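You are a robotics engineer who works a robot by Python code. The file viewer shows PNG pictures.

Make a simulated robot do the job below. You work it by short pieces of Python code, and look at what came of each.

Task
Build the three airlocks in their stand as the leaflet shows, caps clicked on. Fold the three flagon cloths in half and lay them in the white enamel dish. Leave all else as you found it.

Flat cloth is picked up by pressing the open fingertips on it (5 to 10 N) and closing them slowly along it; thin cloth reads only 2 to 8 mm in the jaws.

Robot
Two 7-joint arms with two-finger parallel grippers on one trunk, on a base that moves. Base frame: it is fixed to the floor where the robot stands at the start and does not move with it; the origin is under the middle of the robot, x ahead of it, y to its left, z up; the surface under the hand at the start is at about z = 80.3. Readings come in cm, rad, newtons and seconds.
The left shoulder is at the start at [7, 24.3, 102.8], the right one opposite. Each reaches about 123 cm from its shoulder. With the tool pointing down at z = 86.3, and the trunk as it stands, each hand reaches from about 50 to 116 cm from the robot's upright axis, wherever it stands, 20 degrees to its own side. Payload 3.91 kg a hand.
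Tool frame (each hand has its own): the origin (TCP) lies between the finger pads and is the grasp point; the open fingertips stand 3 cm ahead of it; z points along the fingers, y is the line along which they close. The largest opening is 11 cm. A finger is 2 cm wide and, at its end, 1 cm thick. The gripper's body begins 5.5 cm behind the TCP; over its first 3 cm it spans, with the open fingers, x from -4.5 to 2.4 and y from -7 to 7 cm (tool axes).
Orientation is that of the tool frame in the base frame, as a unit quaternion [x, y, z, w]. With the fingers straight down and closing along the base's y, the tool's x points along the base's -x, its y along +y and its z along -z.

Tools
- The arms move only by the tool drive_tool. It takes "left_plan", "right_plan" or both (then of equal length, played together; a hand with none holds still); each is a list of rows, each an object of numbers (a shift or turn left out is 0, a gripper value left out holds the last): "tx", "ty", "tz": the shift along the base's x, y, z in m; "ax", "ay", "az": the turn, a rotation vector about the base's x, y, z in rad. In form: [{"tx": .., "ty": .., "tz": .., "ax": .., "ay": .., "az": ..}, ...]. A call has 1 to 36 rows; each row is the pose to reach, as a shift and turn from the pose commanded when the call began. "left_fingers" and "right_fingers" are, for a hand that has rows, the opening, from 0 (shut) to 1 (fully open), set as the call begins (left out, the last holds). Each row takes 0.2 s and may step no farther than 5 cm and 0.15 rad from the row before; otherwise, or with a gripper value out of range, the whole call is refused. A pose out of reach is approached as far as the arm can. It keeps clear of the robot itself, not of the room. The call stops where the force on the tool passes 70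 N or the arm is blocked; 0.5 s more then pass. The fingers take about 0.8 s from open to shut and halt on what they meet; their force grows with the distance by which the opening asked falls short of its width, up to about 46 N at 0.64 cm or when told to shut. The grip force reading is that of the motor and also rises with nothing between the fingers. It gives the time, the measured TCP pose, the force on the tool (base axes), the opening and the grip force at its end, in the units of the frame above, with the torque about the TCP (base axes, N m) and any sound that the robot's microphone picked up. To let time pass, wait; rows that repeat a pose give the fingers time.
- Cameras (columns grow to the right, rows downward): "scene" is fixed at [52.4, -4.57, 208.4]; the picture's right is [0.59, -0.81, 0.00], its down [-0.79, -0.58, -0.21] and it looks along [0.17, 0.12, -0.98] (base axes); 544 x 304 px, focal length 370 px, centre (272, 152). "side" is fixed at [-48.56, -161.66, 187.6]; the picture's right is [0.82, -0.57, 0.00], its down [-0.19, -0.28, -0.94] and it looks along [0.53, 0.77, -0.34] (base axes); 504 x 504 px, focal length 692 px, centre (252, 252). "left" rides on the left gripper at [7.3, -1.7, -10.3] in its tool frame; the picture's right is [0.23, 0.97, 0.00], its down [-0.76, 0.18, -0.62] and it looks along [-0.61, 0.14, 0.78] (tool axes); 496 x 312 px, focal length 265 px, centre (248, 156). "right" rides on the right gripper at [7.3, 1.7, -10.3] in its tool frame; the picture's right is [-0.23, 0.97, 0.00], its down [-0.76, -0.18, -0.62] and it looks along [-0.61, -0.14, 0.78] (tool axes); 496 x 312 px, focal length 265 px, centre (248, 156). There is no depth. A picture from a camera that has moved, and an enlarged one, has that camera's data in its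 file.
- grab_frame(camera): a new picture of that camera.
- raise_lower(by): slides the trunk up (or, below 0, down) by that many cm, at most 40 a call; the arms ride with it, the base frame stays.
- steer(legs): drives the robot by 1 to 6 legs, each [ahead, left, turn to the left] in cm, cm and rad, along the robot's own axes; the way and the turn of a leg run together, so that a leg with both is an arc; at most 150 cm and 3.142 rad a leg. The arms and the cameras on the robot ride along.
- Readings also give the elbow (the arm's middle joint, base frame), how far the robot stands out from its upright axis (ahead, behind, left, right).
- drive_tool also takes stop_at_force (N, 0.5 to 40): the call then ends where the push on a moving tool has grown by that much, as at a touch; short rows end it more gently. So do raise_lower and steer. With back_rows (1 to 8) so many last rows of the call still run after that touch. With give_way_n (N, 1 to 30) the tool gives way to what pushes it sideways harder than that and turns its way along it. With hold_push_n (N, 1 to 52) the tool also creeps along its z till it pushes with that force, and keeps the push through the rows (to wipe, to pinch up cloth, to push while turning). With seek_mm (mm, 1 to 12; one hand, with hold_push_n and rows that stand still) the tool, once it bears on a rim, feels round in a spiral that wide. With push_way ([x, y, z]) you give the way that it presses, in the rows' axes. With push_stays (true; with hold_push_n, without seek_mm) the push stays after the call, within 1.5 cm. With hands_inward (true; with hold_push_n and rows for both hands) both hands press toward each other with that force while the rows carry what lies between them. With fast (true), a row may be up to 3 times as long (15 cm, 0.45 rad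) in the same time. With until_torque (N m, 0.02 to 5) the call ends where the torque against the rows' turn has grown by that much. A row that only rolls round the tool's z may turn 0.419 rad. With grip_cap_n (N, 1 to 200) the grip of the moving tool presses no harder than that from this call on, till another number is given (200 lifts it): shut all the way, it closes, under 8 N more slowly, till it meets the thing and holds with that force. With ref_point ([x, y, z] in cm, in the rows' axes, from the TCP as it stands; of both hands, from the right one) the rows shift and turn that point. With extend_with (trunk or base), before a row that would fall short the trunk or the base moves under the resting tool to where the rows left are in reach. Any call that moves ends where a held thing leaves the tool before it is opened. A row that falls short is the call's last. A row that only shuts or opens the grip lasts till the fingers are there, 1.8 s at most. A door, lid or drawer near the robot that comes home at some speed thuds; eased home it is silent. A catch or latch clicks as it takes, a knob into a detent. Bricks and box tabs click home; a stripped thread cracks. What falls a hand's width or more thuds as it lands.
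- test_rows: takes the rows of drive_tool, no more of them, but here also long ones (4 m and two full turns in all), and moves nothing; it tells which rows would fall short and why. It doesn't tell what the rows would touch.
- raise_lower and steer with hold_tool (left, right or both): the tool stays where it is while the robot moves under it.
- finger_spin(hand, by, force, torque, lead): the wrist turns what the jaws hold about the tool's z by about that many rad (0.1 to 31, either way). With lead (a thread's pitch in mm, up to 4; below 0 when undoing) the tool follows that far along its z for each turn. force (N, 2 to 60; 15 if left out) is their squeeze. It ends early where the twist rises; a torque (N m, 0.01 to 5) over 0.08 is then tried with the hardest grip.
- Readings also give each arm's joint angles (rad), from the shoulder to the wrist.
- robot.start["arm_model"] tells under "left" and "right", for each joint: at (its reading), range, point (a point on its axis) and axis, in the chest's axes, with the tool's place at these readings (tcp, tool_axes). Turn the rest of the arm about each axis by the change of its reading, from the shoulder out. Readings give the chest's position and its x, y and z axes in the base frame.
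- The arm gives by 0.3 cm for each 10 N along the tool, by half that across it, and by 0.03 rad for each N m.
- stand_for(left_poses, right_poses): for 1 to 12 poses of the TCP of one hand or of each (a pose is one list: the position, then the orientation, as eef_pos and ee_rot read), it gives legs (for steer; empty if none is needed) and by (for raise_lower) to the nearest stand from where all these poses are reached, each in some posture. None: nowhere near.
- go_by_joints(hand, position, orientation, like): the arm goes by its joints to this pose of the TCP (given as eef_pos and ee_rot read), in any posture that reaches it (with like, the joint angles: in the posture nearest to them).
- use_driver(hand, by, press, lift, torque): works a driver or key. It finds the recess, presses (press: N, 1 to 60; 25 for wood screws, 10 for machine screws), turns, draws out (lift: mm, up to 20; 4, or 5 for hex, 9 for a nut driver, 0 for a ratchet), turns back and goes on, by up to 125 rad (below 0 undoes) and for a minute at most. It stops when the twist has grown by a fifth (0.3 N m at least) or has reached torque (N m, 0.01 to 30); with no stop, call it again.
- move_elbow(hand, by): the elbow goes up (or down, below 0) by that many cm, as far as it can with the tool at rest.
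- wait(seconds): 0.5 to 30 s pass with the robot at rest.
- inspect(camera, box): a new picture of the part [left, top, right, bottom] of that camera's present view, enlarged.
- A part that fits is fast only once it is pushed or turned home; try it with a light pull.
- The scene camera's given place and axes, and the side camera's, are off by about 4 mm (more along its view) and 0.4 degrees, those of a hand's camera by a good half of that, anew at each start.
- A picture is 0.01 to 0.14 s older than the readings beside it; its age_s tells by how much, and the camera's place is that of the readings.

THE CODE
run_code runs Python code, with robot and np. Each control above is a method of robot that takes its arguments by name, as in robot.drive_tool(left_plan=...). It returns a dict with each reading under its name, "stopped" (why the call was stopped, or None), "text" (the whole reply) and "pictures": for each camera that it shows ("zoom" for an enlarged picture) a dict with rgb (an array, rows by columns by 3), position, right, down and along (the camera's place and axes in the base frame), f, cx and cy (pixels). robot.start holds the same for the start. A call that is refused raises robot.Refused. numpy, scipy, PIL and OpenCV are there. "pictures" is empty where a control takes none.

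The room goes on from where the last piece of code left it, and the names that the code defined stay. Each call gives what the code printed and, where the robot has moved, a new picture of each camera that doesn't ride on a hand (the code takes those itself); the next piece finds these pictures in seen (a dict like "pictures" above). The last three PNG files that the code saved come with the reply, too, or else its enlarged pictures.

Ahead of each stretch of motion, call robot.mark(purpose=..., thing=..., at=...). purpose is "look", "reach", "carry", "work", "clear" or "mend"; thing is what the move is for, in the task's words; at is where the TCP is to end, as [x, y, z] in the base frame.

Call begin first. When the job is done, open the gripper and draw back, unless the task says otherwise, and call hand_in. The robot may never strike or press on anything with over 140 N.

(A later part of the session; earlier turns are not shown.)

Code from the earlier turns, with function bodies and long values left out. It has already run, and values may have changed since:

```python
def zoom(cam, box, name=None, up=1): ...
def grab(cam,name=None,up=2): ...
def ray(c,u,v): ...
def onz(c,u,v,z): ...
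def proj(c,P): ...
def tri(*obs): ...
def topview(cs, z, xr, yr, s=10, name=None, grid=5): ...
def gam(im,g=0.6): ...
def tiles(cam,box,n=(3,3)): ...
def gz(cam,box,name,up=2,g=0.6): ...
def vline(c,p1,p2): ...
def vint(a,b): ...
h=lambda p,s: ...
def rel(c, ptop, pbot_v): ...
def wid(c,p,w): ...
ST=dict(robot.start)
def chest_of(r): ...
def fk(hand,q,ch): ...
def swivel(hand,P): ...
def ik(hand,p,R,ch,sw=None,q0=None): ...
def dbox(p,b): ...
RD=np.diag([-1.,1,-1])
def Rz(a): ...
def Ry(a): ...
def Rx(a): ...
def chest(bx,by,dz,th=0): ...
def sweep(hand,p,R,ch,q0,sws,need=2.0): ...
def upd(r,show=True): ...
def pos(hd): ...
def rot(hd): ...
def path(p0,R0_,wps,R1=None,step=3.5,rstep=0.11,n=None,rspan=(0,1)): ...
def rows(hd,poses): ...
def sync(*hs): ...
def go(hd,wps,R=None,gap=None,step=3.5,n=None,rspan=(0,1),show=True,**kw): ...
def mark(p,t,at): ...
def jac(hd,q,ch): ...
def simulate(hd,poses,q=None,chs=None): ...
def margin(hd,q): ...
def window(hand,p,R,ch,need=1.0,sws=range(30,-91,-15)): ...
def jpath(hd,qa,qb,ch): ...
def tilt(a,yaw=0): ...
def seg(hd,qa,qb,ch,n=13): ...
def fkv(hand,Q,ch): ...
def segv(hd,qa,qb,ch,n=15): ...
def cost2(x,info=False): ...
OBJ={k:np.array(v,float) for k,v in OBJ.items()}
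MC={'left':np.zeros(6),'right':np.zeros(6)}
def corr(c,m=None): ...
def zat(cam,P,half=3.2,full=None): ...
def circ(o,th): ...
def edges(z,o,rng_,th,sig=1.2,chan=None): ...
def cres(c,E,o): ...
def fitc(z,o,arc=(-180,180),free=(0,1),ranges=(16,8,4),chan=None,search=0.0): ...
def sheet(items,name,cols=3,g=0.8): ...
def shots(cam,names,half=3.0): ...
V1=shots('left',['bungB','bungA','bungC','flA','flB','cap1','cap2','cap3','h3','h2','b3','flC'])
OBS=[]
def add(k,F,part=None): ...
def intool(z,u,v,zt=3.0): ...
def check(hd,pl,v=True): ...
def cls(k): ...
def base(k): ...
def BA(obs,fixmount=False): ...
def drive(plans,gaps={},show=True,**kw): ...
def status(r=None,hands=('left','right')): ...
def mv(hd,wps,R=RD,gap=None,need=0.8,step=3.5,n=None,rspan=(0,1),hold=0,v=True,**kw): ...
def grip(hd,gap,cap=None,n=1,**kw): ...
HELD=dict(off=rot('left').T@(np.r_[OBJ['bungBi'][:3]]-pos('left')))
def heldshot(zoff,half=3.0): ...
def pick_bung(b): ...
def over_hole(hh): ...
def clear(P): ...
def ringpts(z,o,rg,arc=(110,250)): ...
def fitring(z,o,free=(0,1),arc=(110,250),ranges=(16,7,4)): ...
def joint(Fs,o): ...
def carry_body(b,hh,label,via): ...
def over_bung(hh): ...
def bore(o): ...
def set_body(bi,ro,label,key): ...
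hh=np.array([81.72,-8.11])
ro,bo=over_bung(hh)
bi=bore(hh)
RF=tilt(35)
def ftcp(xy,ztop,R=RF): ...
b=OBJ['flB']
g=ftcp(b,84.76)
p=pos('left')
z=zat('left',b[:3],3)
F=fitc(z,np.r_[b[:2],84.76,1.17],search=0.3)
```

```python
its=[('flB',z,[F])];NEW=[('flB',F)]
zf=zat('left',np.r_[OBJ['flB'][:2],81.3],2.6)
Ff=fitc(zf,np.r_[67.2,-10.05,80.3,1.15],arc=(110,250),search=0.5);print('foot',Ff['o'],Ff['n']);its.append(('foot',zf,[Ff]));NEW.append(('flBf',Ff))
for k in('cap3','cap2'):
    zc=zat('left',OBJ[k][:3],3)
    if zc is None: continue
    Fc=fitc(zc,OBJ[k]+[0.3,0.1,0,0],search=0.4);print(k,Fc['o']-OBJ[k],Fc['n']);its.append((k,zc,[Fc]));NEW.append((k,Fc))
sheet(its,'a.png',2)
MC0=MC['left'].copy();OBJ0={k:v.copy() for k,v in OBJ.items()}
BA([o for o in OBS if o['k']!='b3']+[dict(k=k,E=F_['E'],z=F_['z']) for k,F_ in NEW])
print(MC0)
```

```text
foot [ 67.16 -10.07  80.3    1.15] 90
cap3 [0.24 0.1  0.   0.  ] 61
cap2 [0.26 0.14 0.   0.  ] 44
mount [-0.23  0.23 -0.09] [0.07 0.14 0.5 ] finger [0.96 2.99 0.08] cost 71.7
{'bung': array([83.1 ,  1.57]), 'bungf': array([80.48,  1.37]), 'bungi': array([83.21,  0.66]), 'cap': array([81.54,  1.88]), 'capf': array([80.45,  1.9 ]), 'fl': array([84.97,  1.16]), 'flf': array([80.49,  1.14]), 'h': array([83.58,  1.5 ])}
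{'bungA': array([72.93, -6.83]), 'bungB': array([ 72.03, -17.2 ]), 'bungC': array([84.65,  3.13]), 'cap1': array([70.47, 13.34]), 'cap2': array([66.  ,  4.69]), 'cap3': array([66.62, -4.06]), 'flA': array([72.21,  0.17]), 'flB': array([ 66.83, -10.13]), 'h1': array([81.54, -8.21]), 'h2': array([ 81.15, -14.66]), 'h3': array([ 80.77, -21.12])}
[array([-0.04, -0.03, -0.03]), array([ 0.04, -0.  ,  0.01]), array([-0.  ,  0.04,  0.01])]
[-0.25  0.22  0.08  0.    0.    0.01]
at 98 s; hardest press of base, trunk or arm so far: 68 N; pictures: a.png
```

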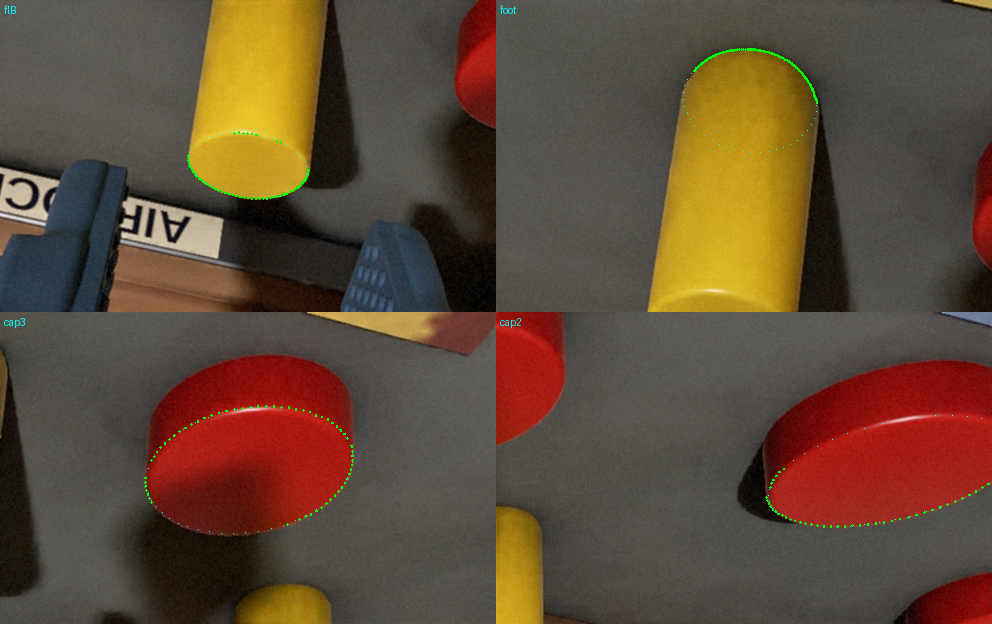

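```python
ZT=80.48;ZFL=84.97;ZRING=88.29;ZRIM=91.41
for k in('R1','R2','R3'): OBJ[k]=OBJ[k]+[-0.09,-0.03,0.19,0]
def pick_float(b,R=RF):
    g=ftcp(b,ZFL,R);mv('left',[g],R=R,step=1.6)
    grip('left',0,cap=8)
    HELD['top']=rot('left').T@(np.r_[b[:2],ZFL]-pos('left'));HELD['top'][1]=0.03;HELD['ax']=rot('left').T@np.array([0,0,1.])
def over_body(Rk):
    top=pos('left')+rot('left')@HELD['top']
    z=zat('left',top-[0,0,3.8],4.8)
    Ft=fitc(z,np.r_[top,1.16],arc=(0,360),ranges=(8,4));print('float top',Ft['o'][:3]-top,Ft['n'])
    Ff=fitc(z,np.r_[top-[0,0,4.48],1.14],arc=(110,250),ranges=(8,4));print('float foot',Ff['o'],Ff['n'])
    Fr=fitring(z,Rk,arc=(110,250),ranges=(12,5));print('ring',Fr['o'],Fr['n'])
    sheet([('over',z,[Ft,Ff,Fr,np.r_[Fr['o'][:2],ZRIM,1.6]])],'a.png');return Ff['o'],Fr['o']
b=OBJ['flB'];pick_float(b)
Rk=OBJ['R3'];g=ftcp(Rk,ZRIM+0.7+4.48);p=pos('left');print(g)
mark('carry','first float into its body',g-[0,0,2.8])
mv('left',[p+[0.2,-0.3,3],[71,-16,96.5],[g[0]-3.5,g[1]+0.3,g[2]+0.3],g],R=RF,step=3)
ff,fr=over_body(Rk)
```

```text
t 98.8 left [ 65.63 -10.16  85.93] rv [-0.004, -0.607, 0.002] F [-0.4, -0.3, 0.3] M [0.03, -0.03, 0.02] gap 4.25 gf 0.0 elb [40.3, 38.3, 102.6] sw -8 (0.55, 6) {'table': 16.5}
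t 100.5 left [ 65.58 -10.09  85.91] rv [-0.002, -0.614, 0.002] F [0.2, 0.7, 1.6] M [0.0, -0.07, -0.01] gap 2.3 gf 11.1 elb [40.3, 38.4, 102.5] sw -8 (0.55, 6) {'wallL': 16.4}
[ 79.6  -21.13  97.51]
t 103.1 left [ 79.65 -21.24  97.41] rv [0.0, -0.606, 0.0] F [-0.9, 0.1, 0.0] M [-0.02, -0.08, -0.02] gap 2.3 gf 11.4 elb [44.9, 23.5, 109.8] sw -9 (0.55, 2) {'shelf': 5.7}
float top [ 0.28 -0.05  0.  ] 48
float foot [ 80.96 -21.24  91.98   1.14] 72
ring [ 80.75 -21.2   88.29   1.6 ] 11
at 103 s; hardest press of base, trunk or arm so far: 68 N; pictures: scene, side, a.png
```

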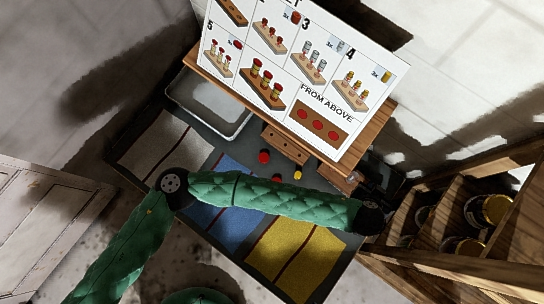

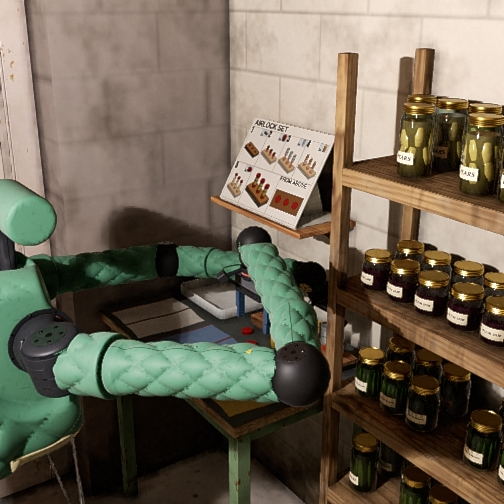

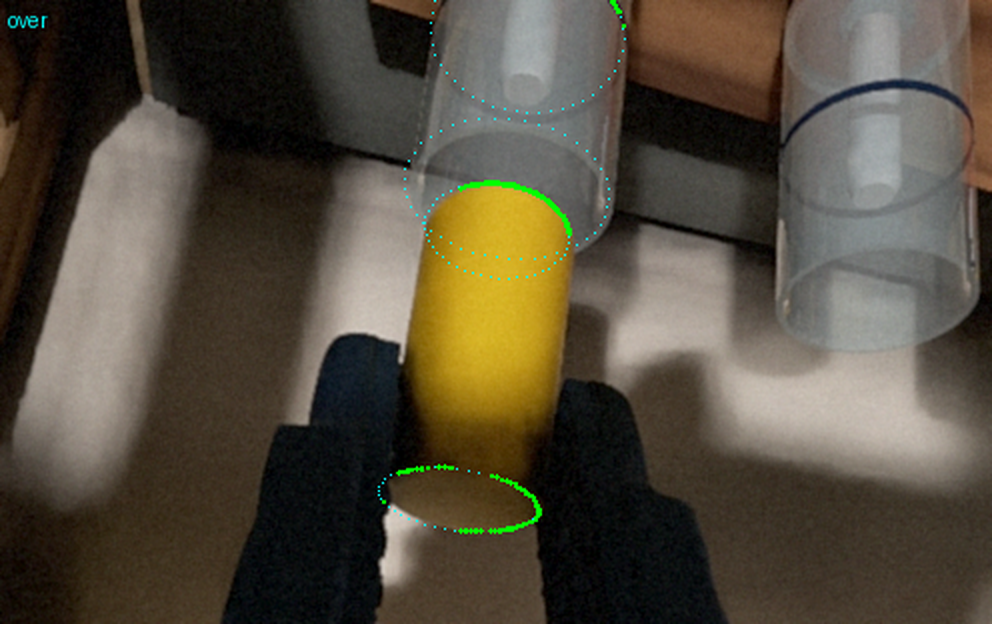

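```python
def see_body(Rk,ff=None,name='a.png'):
    z=zat('left',np.r_[Rk[:2],89.3],3.6)
    Fr=fitring(z,Rk,arc=(100,260),ranges=(14,5));print('ring',Fr['o'],Fr['n'])
    Fi=fitc(z,np.r_[Fr['o'][:2],ZRIM,1.44],arc=(115,245),free=(0,1),ranges=(6,4));print('inner rim',Fi['o'],Fi['n'])
    sheet([('body',z,[Fr,Fi,np.r_[Fr['o'][:2],ZRIM,1.6]]+([] if ff is None else [ff]))],name);return Fr['o'],Fi['o']
fr,fi=see_body(Rk,ff)
```

```text
ring [ 80.85 -21.13  88.29   1.6 ] 21
inner rim [ 80.8  -21.14  91.41   1.44] 85
at 103 s; hardest press of base, trunk or arm so far: 68 N; pictures: a.png
```

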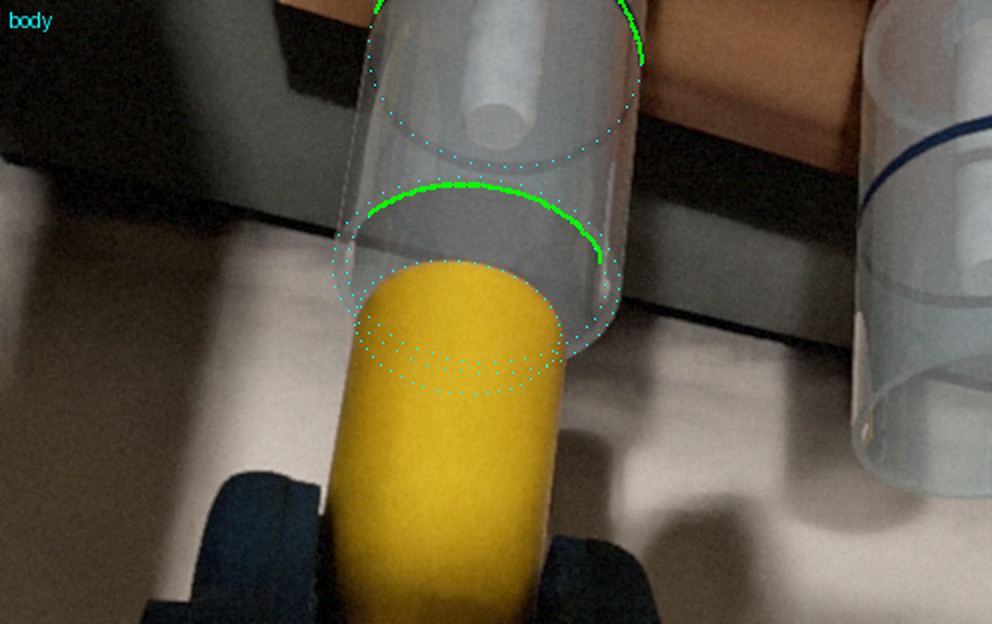

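```python
def drop_float(ff,fc,label,R=RF):
    p=pos('left');d=np.r_[fc[:2]-ff[:2],0];print('corr',d)
    top=(p+rot('left')@HELD['top'])[2];dz=ZRIM+0.35+2.08-top
    mv('left',[p+d+[0,0,-0.25],p+d+[0,0,dz]],R=R,step=0.8,stop_at_force=4)
    assert not ST['stopped']
    mark('clear',label,pos('left')+[-2,0,2])
    grip('left',4.2,n=2)
    z=zat('left',np.r_[fc[:2],89.5],4.2);sheet([('dropped',z,[np.r_[fc[:2],ZRIM,1.6]])],'a.png')
drop_float(ff-[0.04,0,0,0],(fr+fi)/2,'first float')
```

```text
corr [-0.1  0.1  0. ]
t 104.7 left [ 79.6  -21.03  94.83] rv [-0.002, -0.607, 0.002] F [-0.3, 0.2, 0.0] M [-0.02, -0.02, -0.02] gap 2.3 gf 11.2 elb [44.7, 23.8, 108.2] sw -9 (0.55, 2) {'shelf': 7.2}
t 105.5 left [ 79.58 -21.1   94.86] rv [-0.002, -0.607, 0.002] F [-0.6, 0.1, 0.0] M [-0.01, -0.06, -0.02] gap 4.19 gf 0.1 elb [44.7, 23.7, 108.2] sw -9 (0.55, 2) {'shelf': 7.3}
at 105 s; hardest press of base, trunk or arm so far: 68 N; pictures: scene, side, a.png
```

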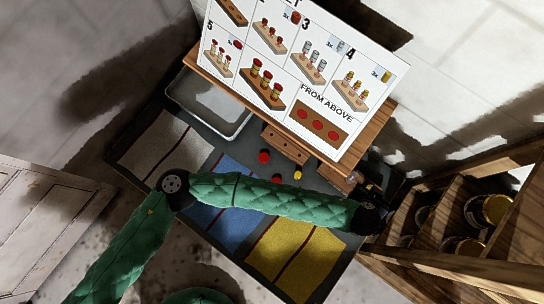

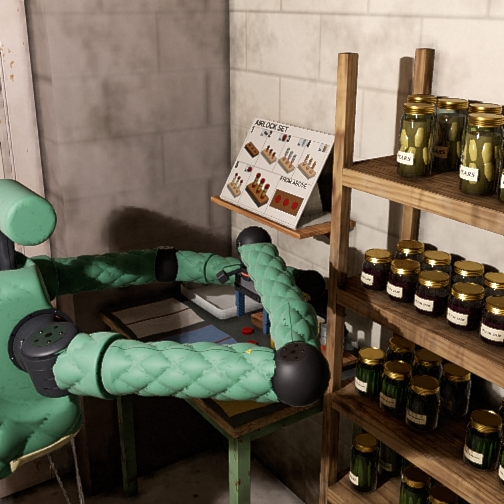

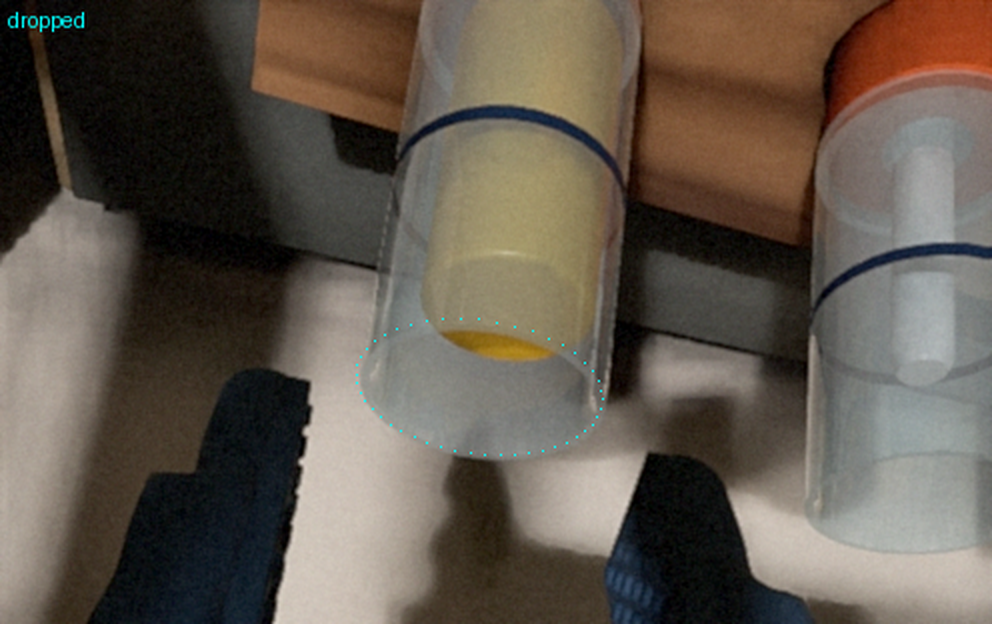

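```python
b=OBJ['flA'];g=ftcp(b,ZFL);p=pos('left')
mark('reach','second float',g)
mv('left',[p+[-3,0.6,0.8],[71,-8,93],g+[-0.8,0,3.2]],R=RF,step=3)
z=zat('left',b[:3],3);F=fitc(z,np.r_[b[:2],ZFL,1.16],search=0.25);print(F['o'],F['n']);sheet([('flA',z,[F])],'b.png')
assert np.linalg.norm(F['o'][:2]-b[:2])<0.35
b=np.r_[(F['o'][0]+b[0])/2,F['o'][1]];pick_float(b)
Rk=OBJ['R2'];g=ftcp(Rk,ZRIM+0.7+4.48);p=pos('left');print(g)
mark('carry','second float into its body',g-[0,0,2.8])
mv('left',[p+[0,-0.3,3],[73,-7,96.3],[g[0]-3.2,g[1]+0.6,g[2]+0.3],g],R=RF,step=3)
ff,_=over_body(Rk);fr,fi=see_body(Rk,ff,'c.png')
```

```text
t 108.2 left [70.18  0.17 89.12] rv [0.006, -0.616, -0.002] F [-0.2, -0.2, 0.3] M [0.03, 0.01, 0.0] gap 4.19 gf 0.1 elb [37.3, 45.7, 104.7] sw -8 (0.62, 6) {'wallL': 9.0}
[72.45  0.26 84.97  1.16] 53
t 109.1 left [71.13  0.31 85.86] rv [0.002, -0.607, -0.002] F [-0.3, 0.2, -0.1] M [-0.02, -0.03, -0.01] gap 4.19 gf 0.1 elb [37.21, 45.4, 103.4] sw -7 (0.66, 6) {'wallL': 9.4}
t 110.9 left [71.14  0.27 85.92] rv [0.0, -0.607, 0.0] F [-0.5, 0.1, 0.4] M [-0.02, -0.01, -0.01] gap 2.29 gf 8.8 elb [37.2, 45.31, 103.4] sw -7 (0.66, 6) {'wallL': 9.4}
[ 80.04 -14.61  97.51]
t 113.6 left [ 80.05 -14.6   97.42] rv [0.0, -0.614, 0.0] F [-0.6, 0.5, -0.2] M [-0.06, -0.08, -0.04] gap 2.29 gf 8.7 elb [44.1, 29.5, 109.8] sw -8 (0.6, 6) {'shelf': 3.1}
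float top [0.31 0.02 0.  ] 31
float foot [ 81.39 -14.62  92.     1.14] 85
ring [ 81.17 -14.71  88.29   1.6 ] 14
ring [ 81.34 -14.58  88.29   1.6 ] 16
inner rim [ 81.32 -14.58  91.41   1.44] 79
at 114 s; hardest press of base, trunk or arm so far: 68 N; pictures: scene, side, b.png, a.png, c.png
```

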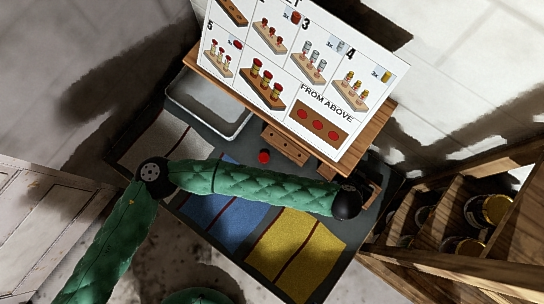

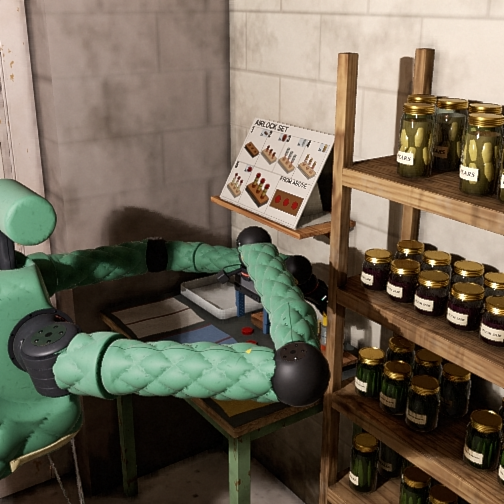

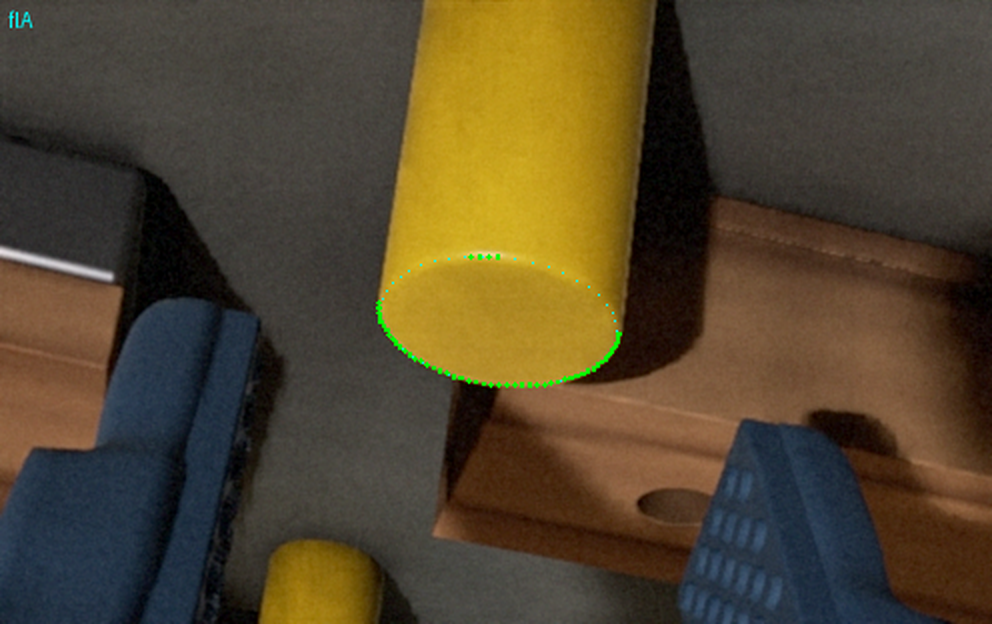

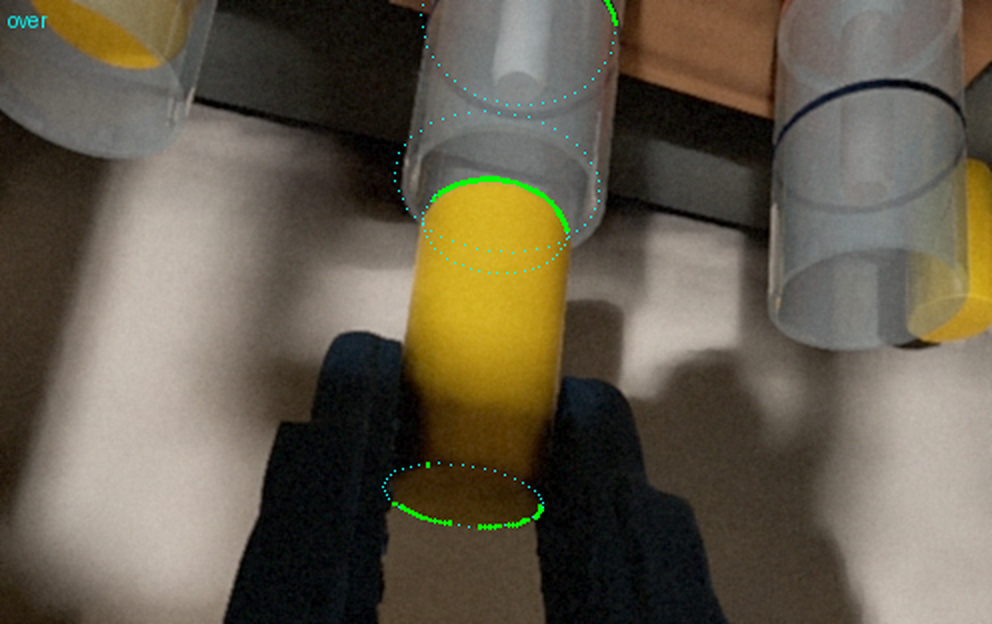

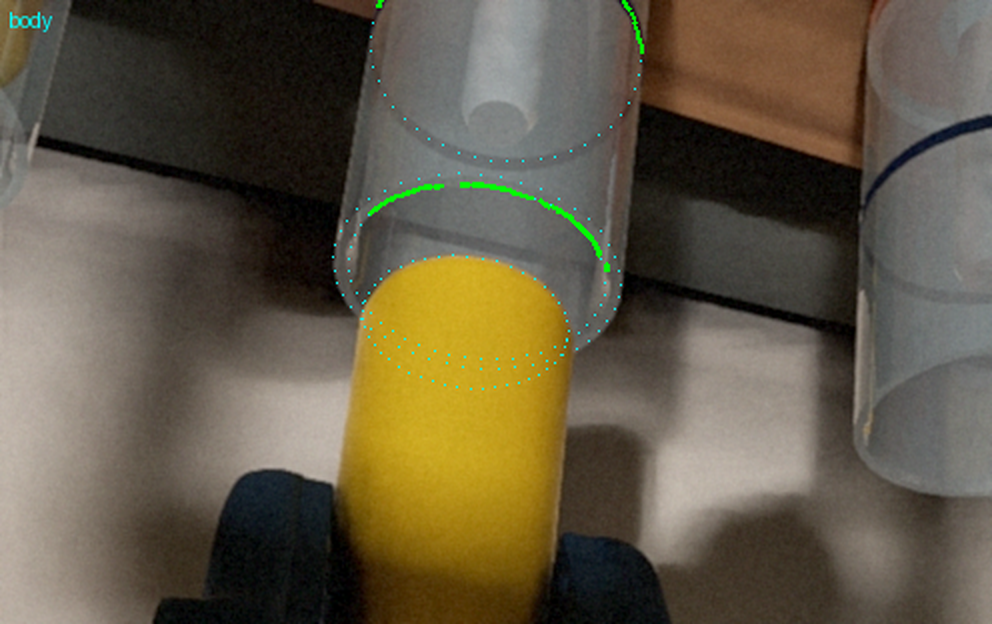

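```python
drop_float(ff-[0.04,0,0,0],(fr+fi)/2,'second float')
z=zat('left',np.array([89.5,-0.3,83]),4.5);sheet([('flC',z,[np.array([89.5,-0.3,ZFL,1.16]),np.array([89.5,-0.3,ZT,1.16])])],'b.png')
yel=lambda im:(im[...,0]+im[...,1])/2-im[...,2]
F=fitc(z,[89.5,-0.3,ZFL,1.16],arc=(-40,130),search=1.0,chan=yel);print(F['o'],F['n'])
Fv=fitc(V1['flC'],[89.3,-0.3,ZT,1.14],arc=(140,220),search=1.0,chan=yel);print(Fv['o'],Fv['n'])
sheet([('flC',z,[F]),('v1',V1['flC'],[Fv])],'c.png')
```

```text
corr [-0.02  0.04  0.  ]
t 115.2 left [ 79.95 -14.58  94.8 ] rv [-0.002, -0.609, 0.002] F [-0.7, 0.5, 0.1] M [-0.06, -0.03, -0.05] gap 2.29 gf 7.7 elb [43.9, 29.6, 108.2] sw -9 (0.62, 6) {'shelf': 5.3}
t 116.0 left [ 80.01 -14.55  94.85] rv [-0.002, -0.606, 0.0] F [-0.4, 0.3, 0.0] M [-0.03, -0.04, -0.03] gap 4.18 gf 0.0 elb [43.9, 29.5, 108.2] sw -9 (0.62, 6) {'shelf': 5.1}
[90.04 -0.31 84.97  1.16] 85
[89.86 -0.35 80.48  1.14] 90
at 116 s; hardest press of base, trunk or arm so far: 68 N; pictures: scene, side, a.png, b.png, c.png
```

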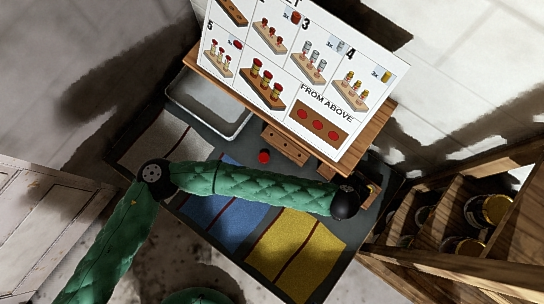

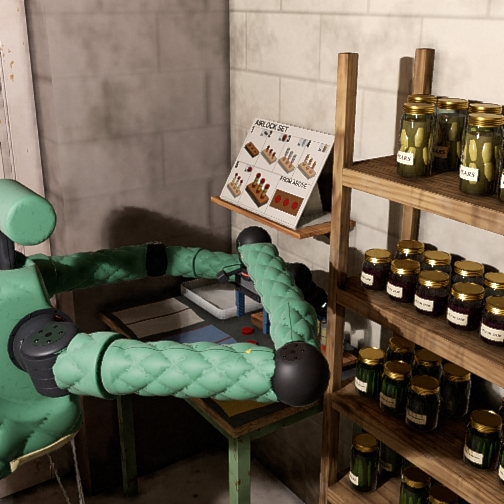

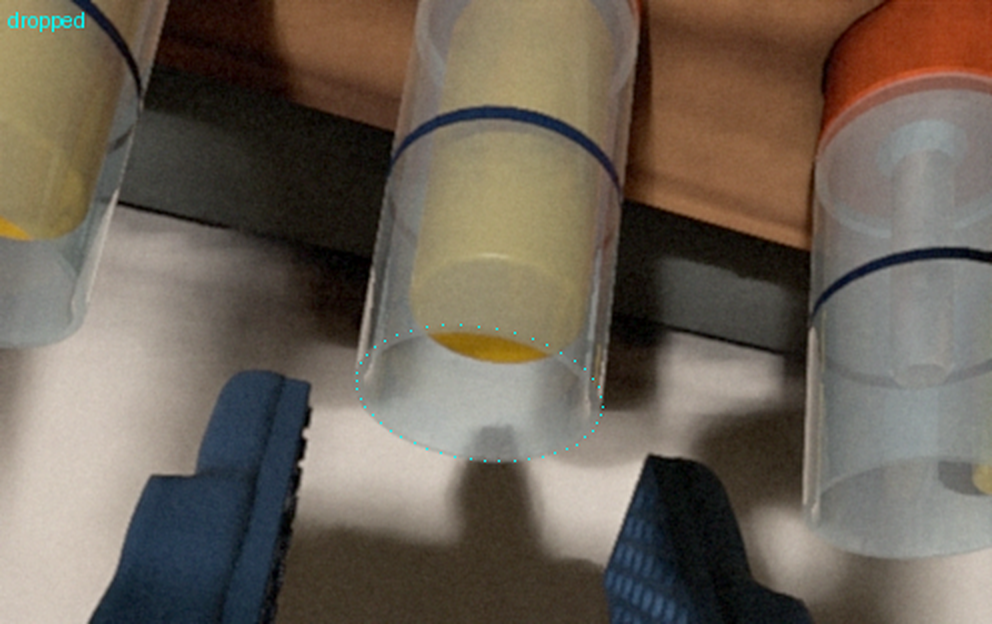

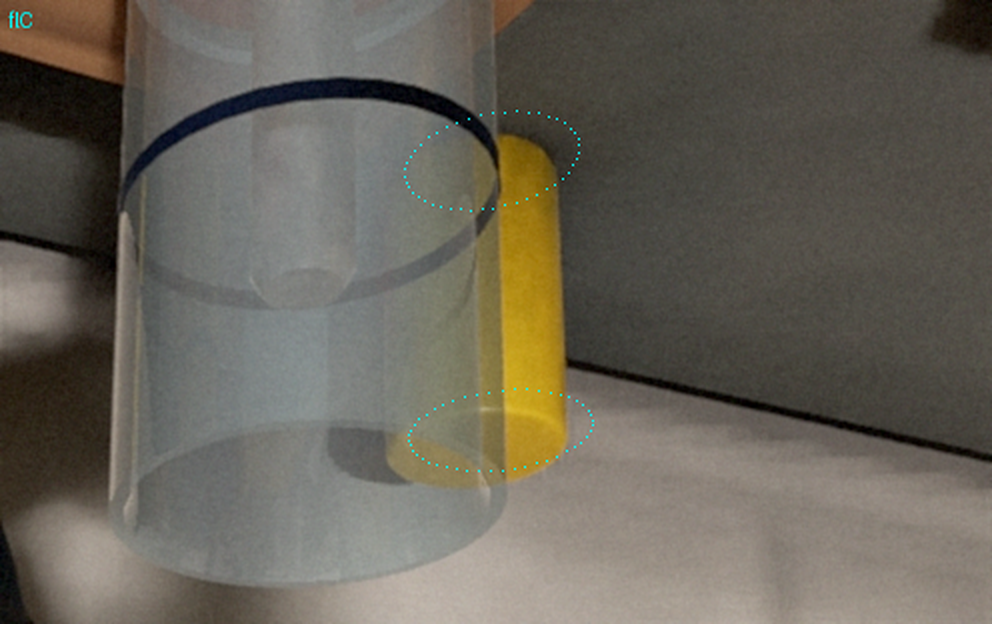

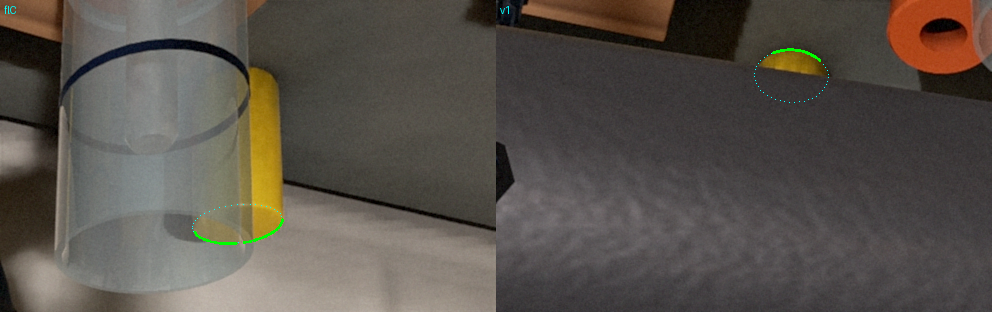

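```python
print('wall foot',onz(corr(z),570/2,360/2,ZT),onz(corr(z),990/2,458/2,ZT))
def boxpts(lo_,hi_,s=0.7):
    g=[np.linspace(a,b,max(2,int((b-a)/s)+1)) for a,b in zip(lo_,hi_)];P=np.stack(np.meshgrid(*g,indexing='ij'),-1).reshape(-1,3)
    return P[((P==lo_)|(P==hi_)).any(1)]
def handpts(gap,hd='left',fingers=True):
    sy=-1 if hd=='left' else 1
    L=[boxpts([-4.5,-7,-13.],[2.4,7,-5.5],1),boxpts([4.8,sy*1.7-2.5,-13.],[9.8,sy*1.7+2.5,-7.8],1),boxpts([2.4,sy*1.7-2.,-15.],[6,sy*1.7+2.,-11.],1)]
    if fingers:
        for s in(-1,1):
            L+=[boxpts([-1,gap/2,0.5],[1,gap/2+1,3.])*[1,s,1],boxpts([-1,gap/2,-5.5],[1,gap/2+1.7,0.5])*[1,s,1]]
    return np.vstack(L)
def handclear(pl,gap,ztop=91.5):
    H=handpts(gap);out={}
    for p,R in pl:
        W=p+H@R.T;d={'wall':(94.8-W[:,0]).min(),'rackB':dbox(W,([75.2,0.5,80],[81.9,19.2,83.7])).min(),'stand':dbox(W,([76.5,-26,80],[86.5,-3.5,83.7])).min()}
        for k in('R1','R2','R3'): d[k]=np.hypot(np.maximum(np.linalg.norm(W[:,:2]-OBJ[k][:2],axis=1)-1.6,0),np.maximum(W[:,2]-ztop,0)).min()
        for k,v in d.items(): out[k]=min(out.get(k,99),round(float(v),1))
    return out
bC=np.array([89.95,-0.33])
for yw in(-15,-25,-35):
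    R=tilt(35,yw);g=ftcp(bC,ZFL,R);print(yw,g,handclear([(g,R)],4.2))
RC=tilt(35,-25);g=ftcp(bC,ZFL,RC);p=pos('left')
pl=path(p,rot('left'),[p+[0,1,1.3],[81,-4,96.2],[84.5,1.0,93.5],g+[-0.9,0.4,3.2]],RC,step=2.6,rspan=(0.1,0.9));check('left',pl);print(handclear(pl,4.2))
```

```text
wall foot [93.58  4.15 80.48] [93.64 12.56 80.48]
-15 [88.79 -0.02 85.89] {'wall': 2.8, 'rackB': 3.0, 'stand': 1.4, 'R1': 1.0, 'R2': 7.5, 'R3': 13.9}
-25 [88.86  0.18 85.89] {'wall': 2.3, 'rackB': 3.0, 'stand': 1.3, 'R1': 1.9, 'R2': 8.0, 'R3': 14.2}
-35 [88.96  0.36 85.89] {'wall': 1.4, 'rackB': 3.0, 'stand': 1.5, 'R1': 2.5, 'R2': 8.4, 'R3': 14.6}
sim: worst shelf 4.0 end sw -9 elb [ 40.21  40.12 104.86] margin (0.62, 6)
{'wall': 3.2, 'rackB': 6.2, 'stand': 2.7, 'R1': 1.6, 'R2': 1.5, 'R3': 2.9}
at 116 s; hardest press of base, trunk or arm so far: 68 N; pictures: none, as the robot has not moved
```

```python
RC=tilt(35,-20);g=ftcp(bC,ZFL,RC);p=pos('left')
mark('reach','third float',g)
mv('left',[p+[0,1,1.5],[81,-4,96.4],[84.5,1.0,93.7],g+[-0.9,0.4,3.2]],R=RC,step=2.6,rspan=(0.1,0.9))
z=zat('left',np.r_[bC,ZFL],3);F=fitc(z,np.r_[bC,ZFL,1.16],search=0.4,chan=yel,arc=(-100,100));print(F['o'],F['n']);sheet([('flC',z,[F])],'a.png');grab('left','b.png');
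print(handclear([(ftcp(F['o'],ZFL,RC),RC)],4.2))
```

```text
t 119.5 left [87.9   0.44 89.03] rv [-0.106, -0.606, -0.343] F [-0.6, 0.4, -0.3] M [-0.06, -0.07, -0.02] gap 4.18 gf 0.2 elb [40.6, 39.2, 105.2] sw -9 (0.85, 2) {'shelf': 9.7}
[90.12 -0.32 84.97  1.16] 87
{'wall': 2.4, 'rackB': 3.0, 'stand': 1.4, 'R1': 1.6, 'R2': 7.9, 'R3': 14.2}
at 120 s; hardest press of base, trunk or arm so far: 68 N; pictures: scene, side, a.png, b.png
```

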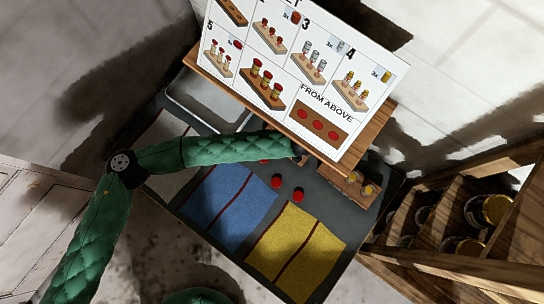

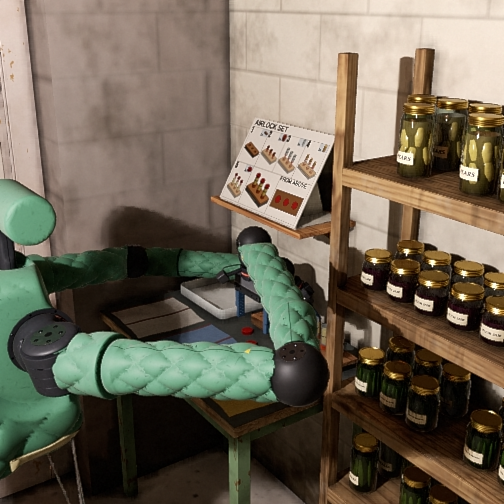

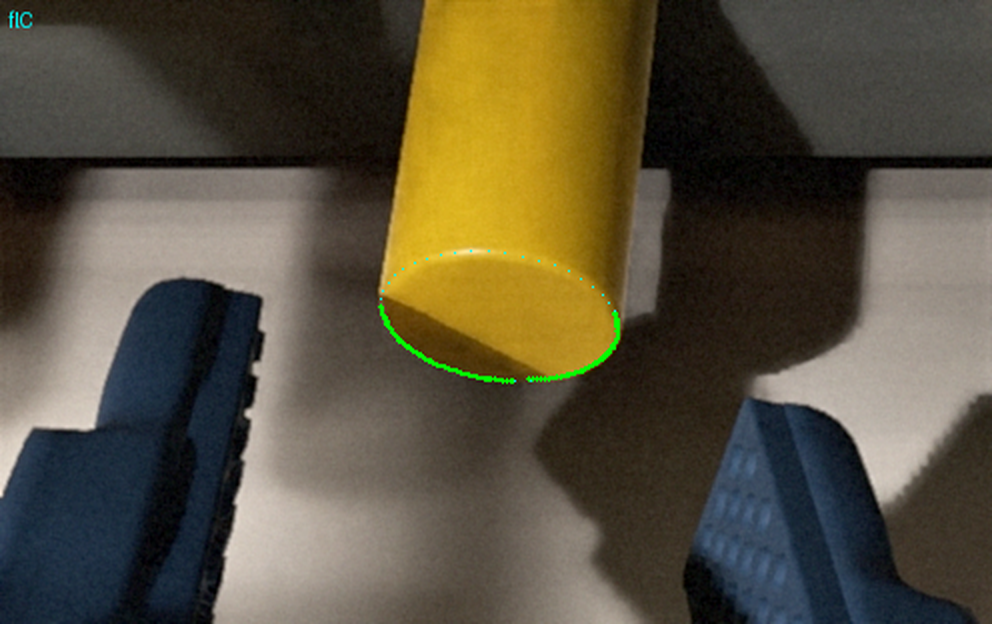

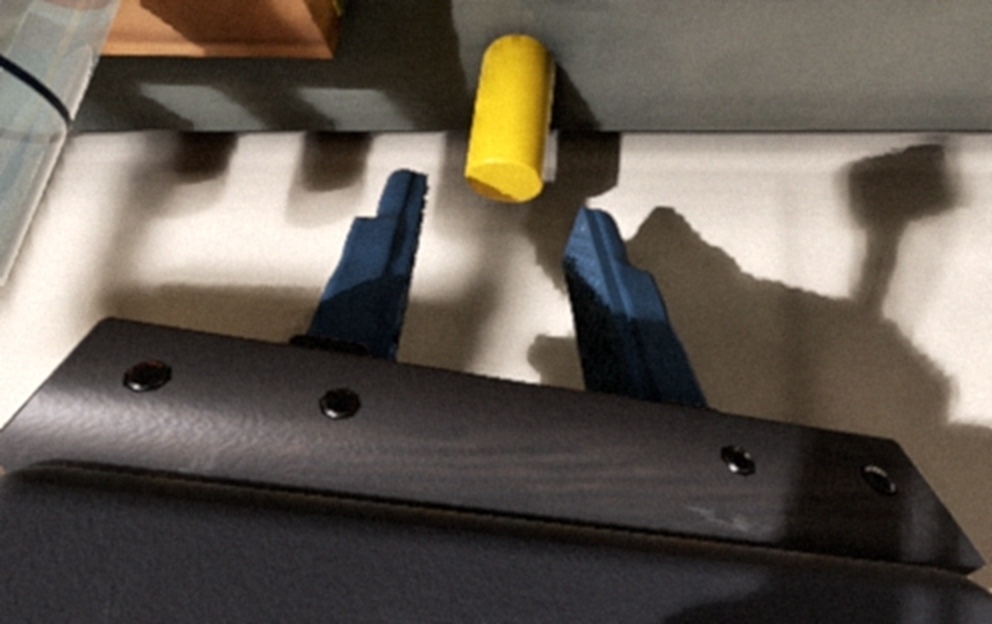

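```python
pick_float(np.array([90.04,-0.32]),RC)
Rk=OBJ['R1']+[0.08,0.05,0,0];g=ftcp(Rk,ZRIM+0.65+4.48,RC);p=pos('left');print(g)
wp=[p+[-0.4,0.3,3],[84.5,-0.5,95.5],[g[0]+0.8,g[1]+3.3,g[2]+0.2],g]
pl=path(p,RC,wp,RC,step=2.8);check('left',pl);print(handclear(pl,2.3))
mark('carry','third float into its body',g-[0,0,2.8])
mv('left',wp,R=RC,step=2.8)
ff,_=over_body(Rk);fr,fi=see_body(Rk,ff,'c.png')
```

```text
t 121.2 left [88.94  0.13 85.96] rv [-0.11, -0.61, -0.335] F [0.2, 0.2, 0.1] M [-0.03, 0.03, -0.02] gap 4.18 gf 0.2 elb [40.8, 38.1, 104.0] sw -9 (0.82, 2) {'shelf': 12.4}
t 123.4 left [88.93  0.07 85.92] rv [-0.11, -0.61, -0.335] F [-0.4, -0.4, 0.2] M [0.02, -0.05, 0.02] gap 2.3 gf 9.4 elb [40.8, 38.0, 104.0] sw -9 (0.82, 2) {'shelf': 12.4}
[80.63 -7.63 97.46]
sim: worst shelf 2.4 end sw -9 elb [ 41.58  38.42 108.71] margin (0.81, 6)
{'wall': 2.9, 'rackB': 4.4, 'stand': 2.8, 'R1': 1.7, 'R2': 4.3, 'R3': 10.0}
t 125.7 left [80.64 -7.61 97.5 ] rv [-0.104, -0.604, -0.335] F [-0.8, 0.2, -0.1] M [-0.02, -0.07, 0.0] gap 2.3 gf 9.4 elb [41.7, 37.9, 109.4] sw -9 (0.8, 6) {'shelf': 1.9}
float top [ 0.22 -0.01  0.  ] 34
float foot [81.81 -8.03 92.06  1.14] 87
ring [81.59 -8.08 88.29  1.6 ] 10
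ring [81.73 -8.13 88.29  1.6 ] 12
inner rim [81.77 -8.12 91.41  1.44] 82
at 126 s; hardest press of base, trunk or arm so far: 68 N; pictures: scene, side, a.png, c.png
```

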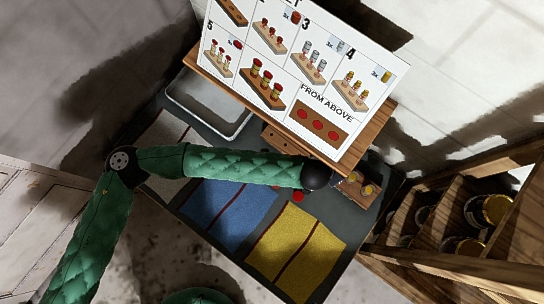

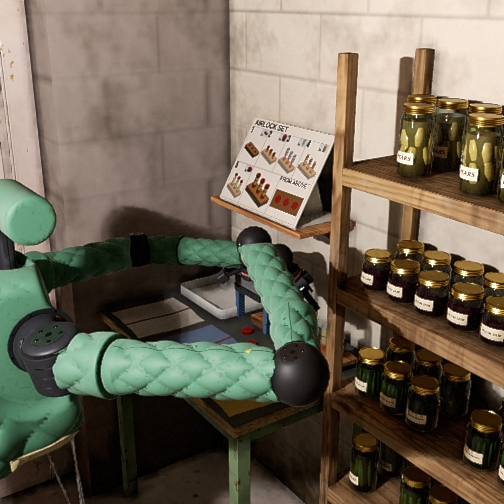

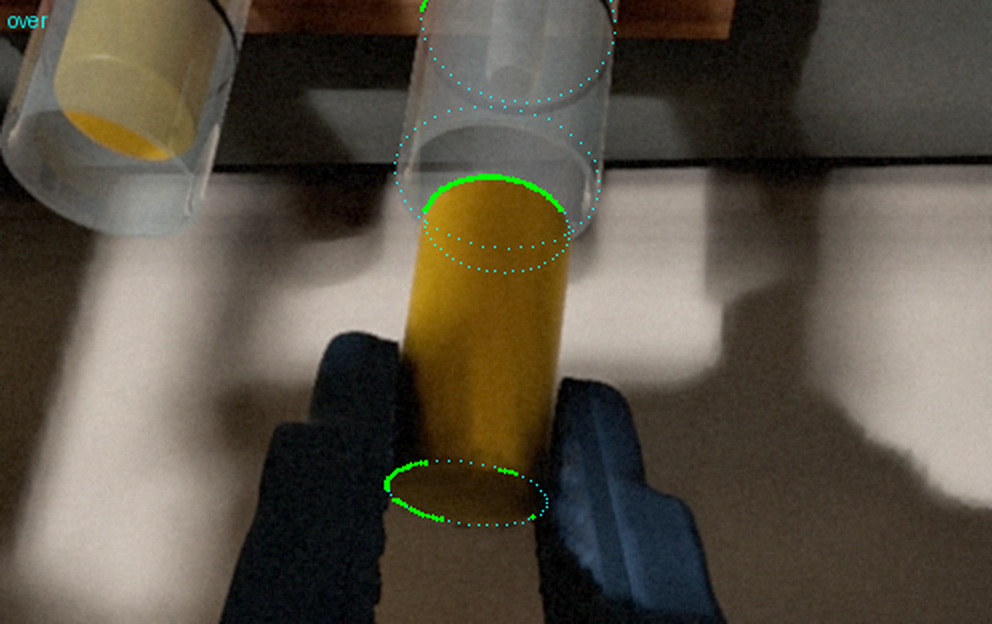

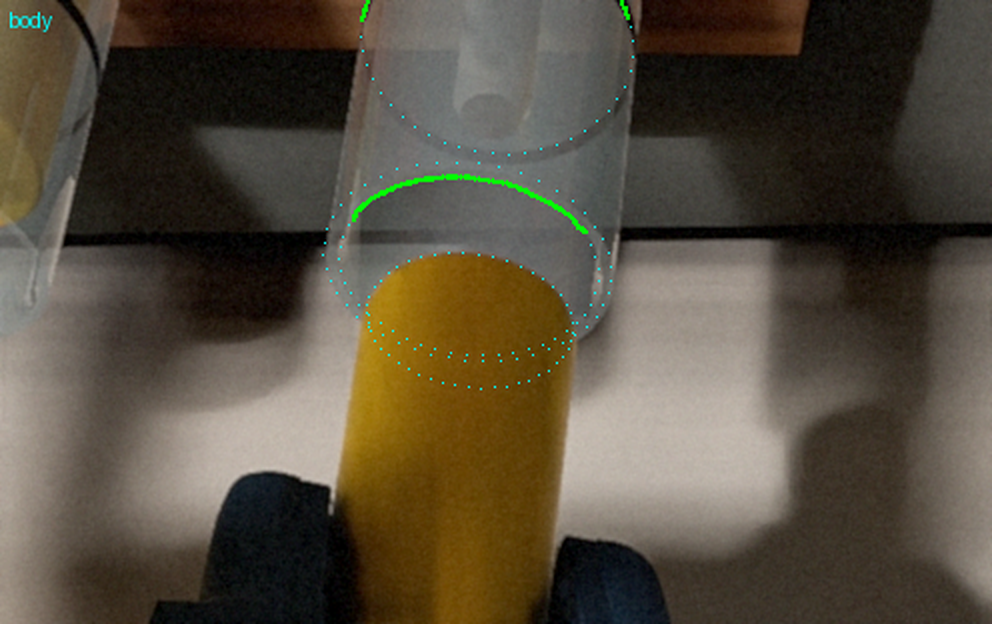

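```python
drop_float(ff-[0.02,0,0,0],(fr+fi)/2,'third float',RC)
RK=tilt(10);ZCAP=81.54
def ctcp(xy,zc=ZT+0.65): # the fingers' axis meets the cap's axis 0.35 cm behind the tips
    return np.r_[xy[:2],zc]-2.65*RK[:,2]
b=OBJ['cap3'];g=ctcp(b);p=pos('left');print(g)
mark('reach','first cap',g)
mv('left',[p+[-3.5,0.6,0.3],[70,-5,91.5],g+[0,0,2.6]],R=RK,gap=5.6,rspan=(0.25,1),step=2.6)
z=zat('left',b[:3],3);F=fitc(z,np.r_[b[:2],ZCAP,1.88],search=0.3);print(F['o'],F['n'])
Ff=fitc(z,np.r_[F['o'][:2],ZT,1.9],arc=(125,235),ranges=(8,4));print(Ff['o'],Ff['n']);sheet([('cap',z,[F,Ff])],'b.png')
```

```text
corr [-0.04 -0.09  0.  ]
t 127.3 left [80.58 -7.69 94.76] rv [-0.106, -0.602, -0.345] F [-0.6, 0.3, 0.1] M [-0.04, -0.05, -0.01] gap 2.3 gf 9.4 elb [41.5, 37.8, 107.8] sw -9 (0.82, 2) {'shelf': 4.4}
t 128.0 left [80.64 -7.69 94.79] rv [-0.104, -0.602, -0.343] F [-0.6, 0.3, 0.2] M [-0.03, -0.05, -0.01] gap 4.19 gf 0.1 elb [41.5, 37.8, 107.8] sw -9 (0.82, 2) {'shelf': 4.4}
[66.16 -4.06 83.74]
t 130.2 left [66.12 -4.06 86.28] rv [-0.004, -0.174, 0.0] F [-0.1, -0.2, 0.4] M [0.02, 0.0, 0.01] gap 5.6 gf 0.0 elb [39.6, 41.0, 104.1] sw -9 (0.46, 6) {'shelf': 12.8}
[66.69 -4.02 81.54  1.88] 86
[66.67 -4.04 80.48  1.9 ] 90
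at 130 s; hardest press of base, trunk or arm so far: 68 N; pictures: scene, side, a.png, b.png
```

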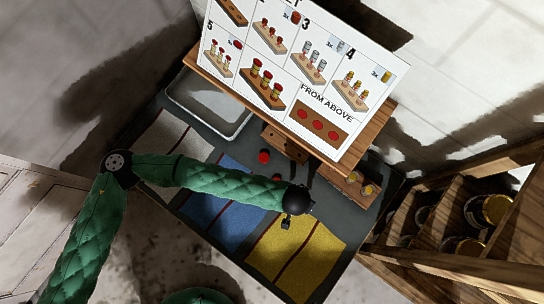

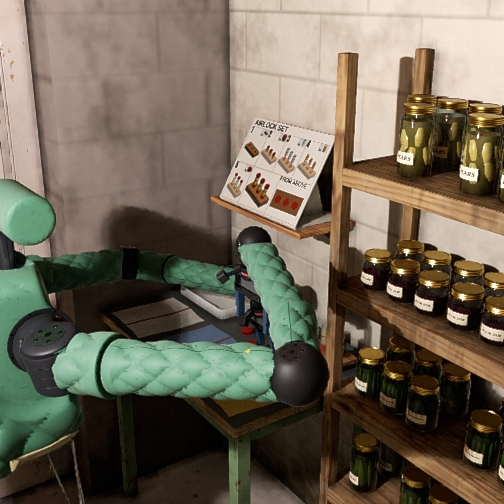

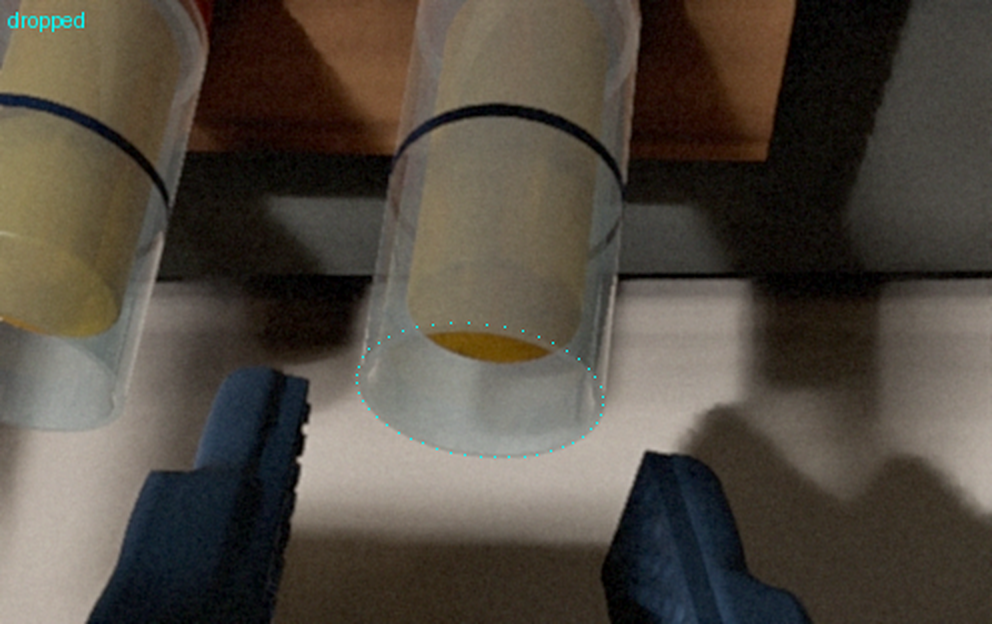

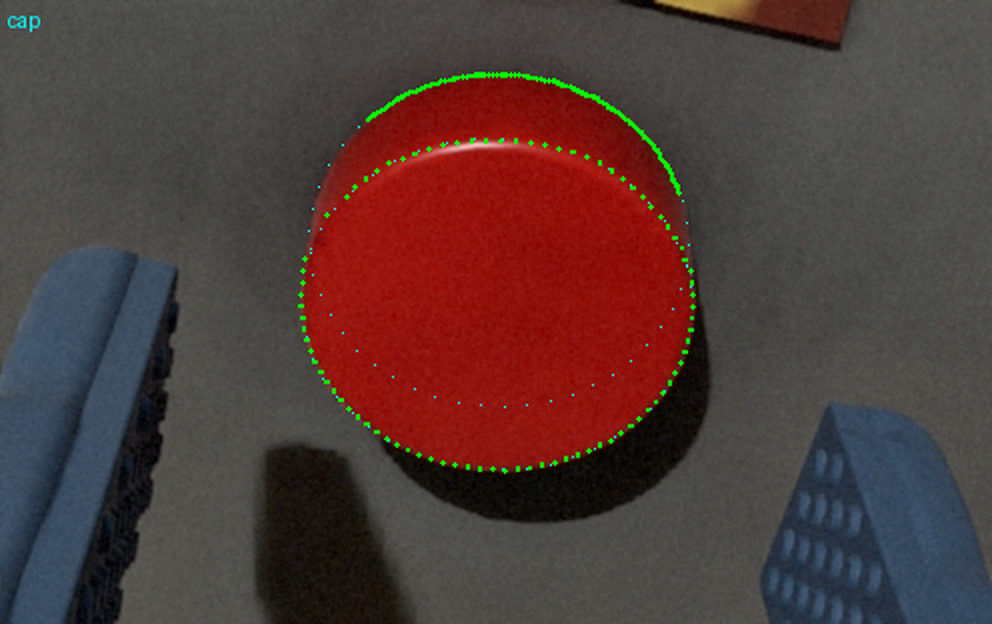

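```python
bc=(F['o']+Ff['o'])/2;g=ctcp(bc)
mv('left',[[g[0],g[1],84.2],[g[0],g[1],83.25]],R=RK,step=0.7,stop_at_force=3)
```

```text
t 132.3 left [66.3  -4.   83.58] rv [-0.002, -0.172, 0.002] F [-0.2, 0.4, 0.4] M [-0.06, -0.01, -0.01] gap 5.6 gf 0.1 elb [39.4, 40.9, 103.1] sw -9 (0.49, 6) {'wallL': 13.9}
  >> stopped in row 6 (left hand): the force on the tool changed by as much as was asked; the commanded pose now lies on the row's line, as far along as the tool got
at 132 s; hardest press of base, trunk or arm so far: 68 N; pictures: scene, side
```

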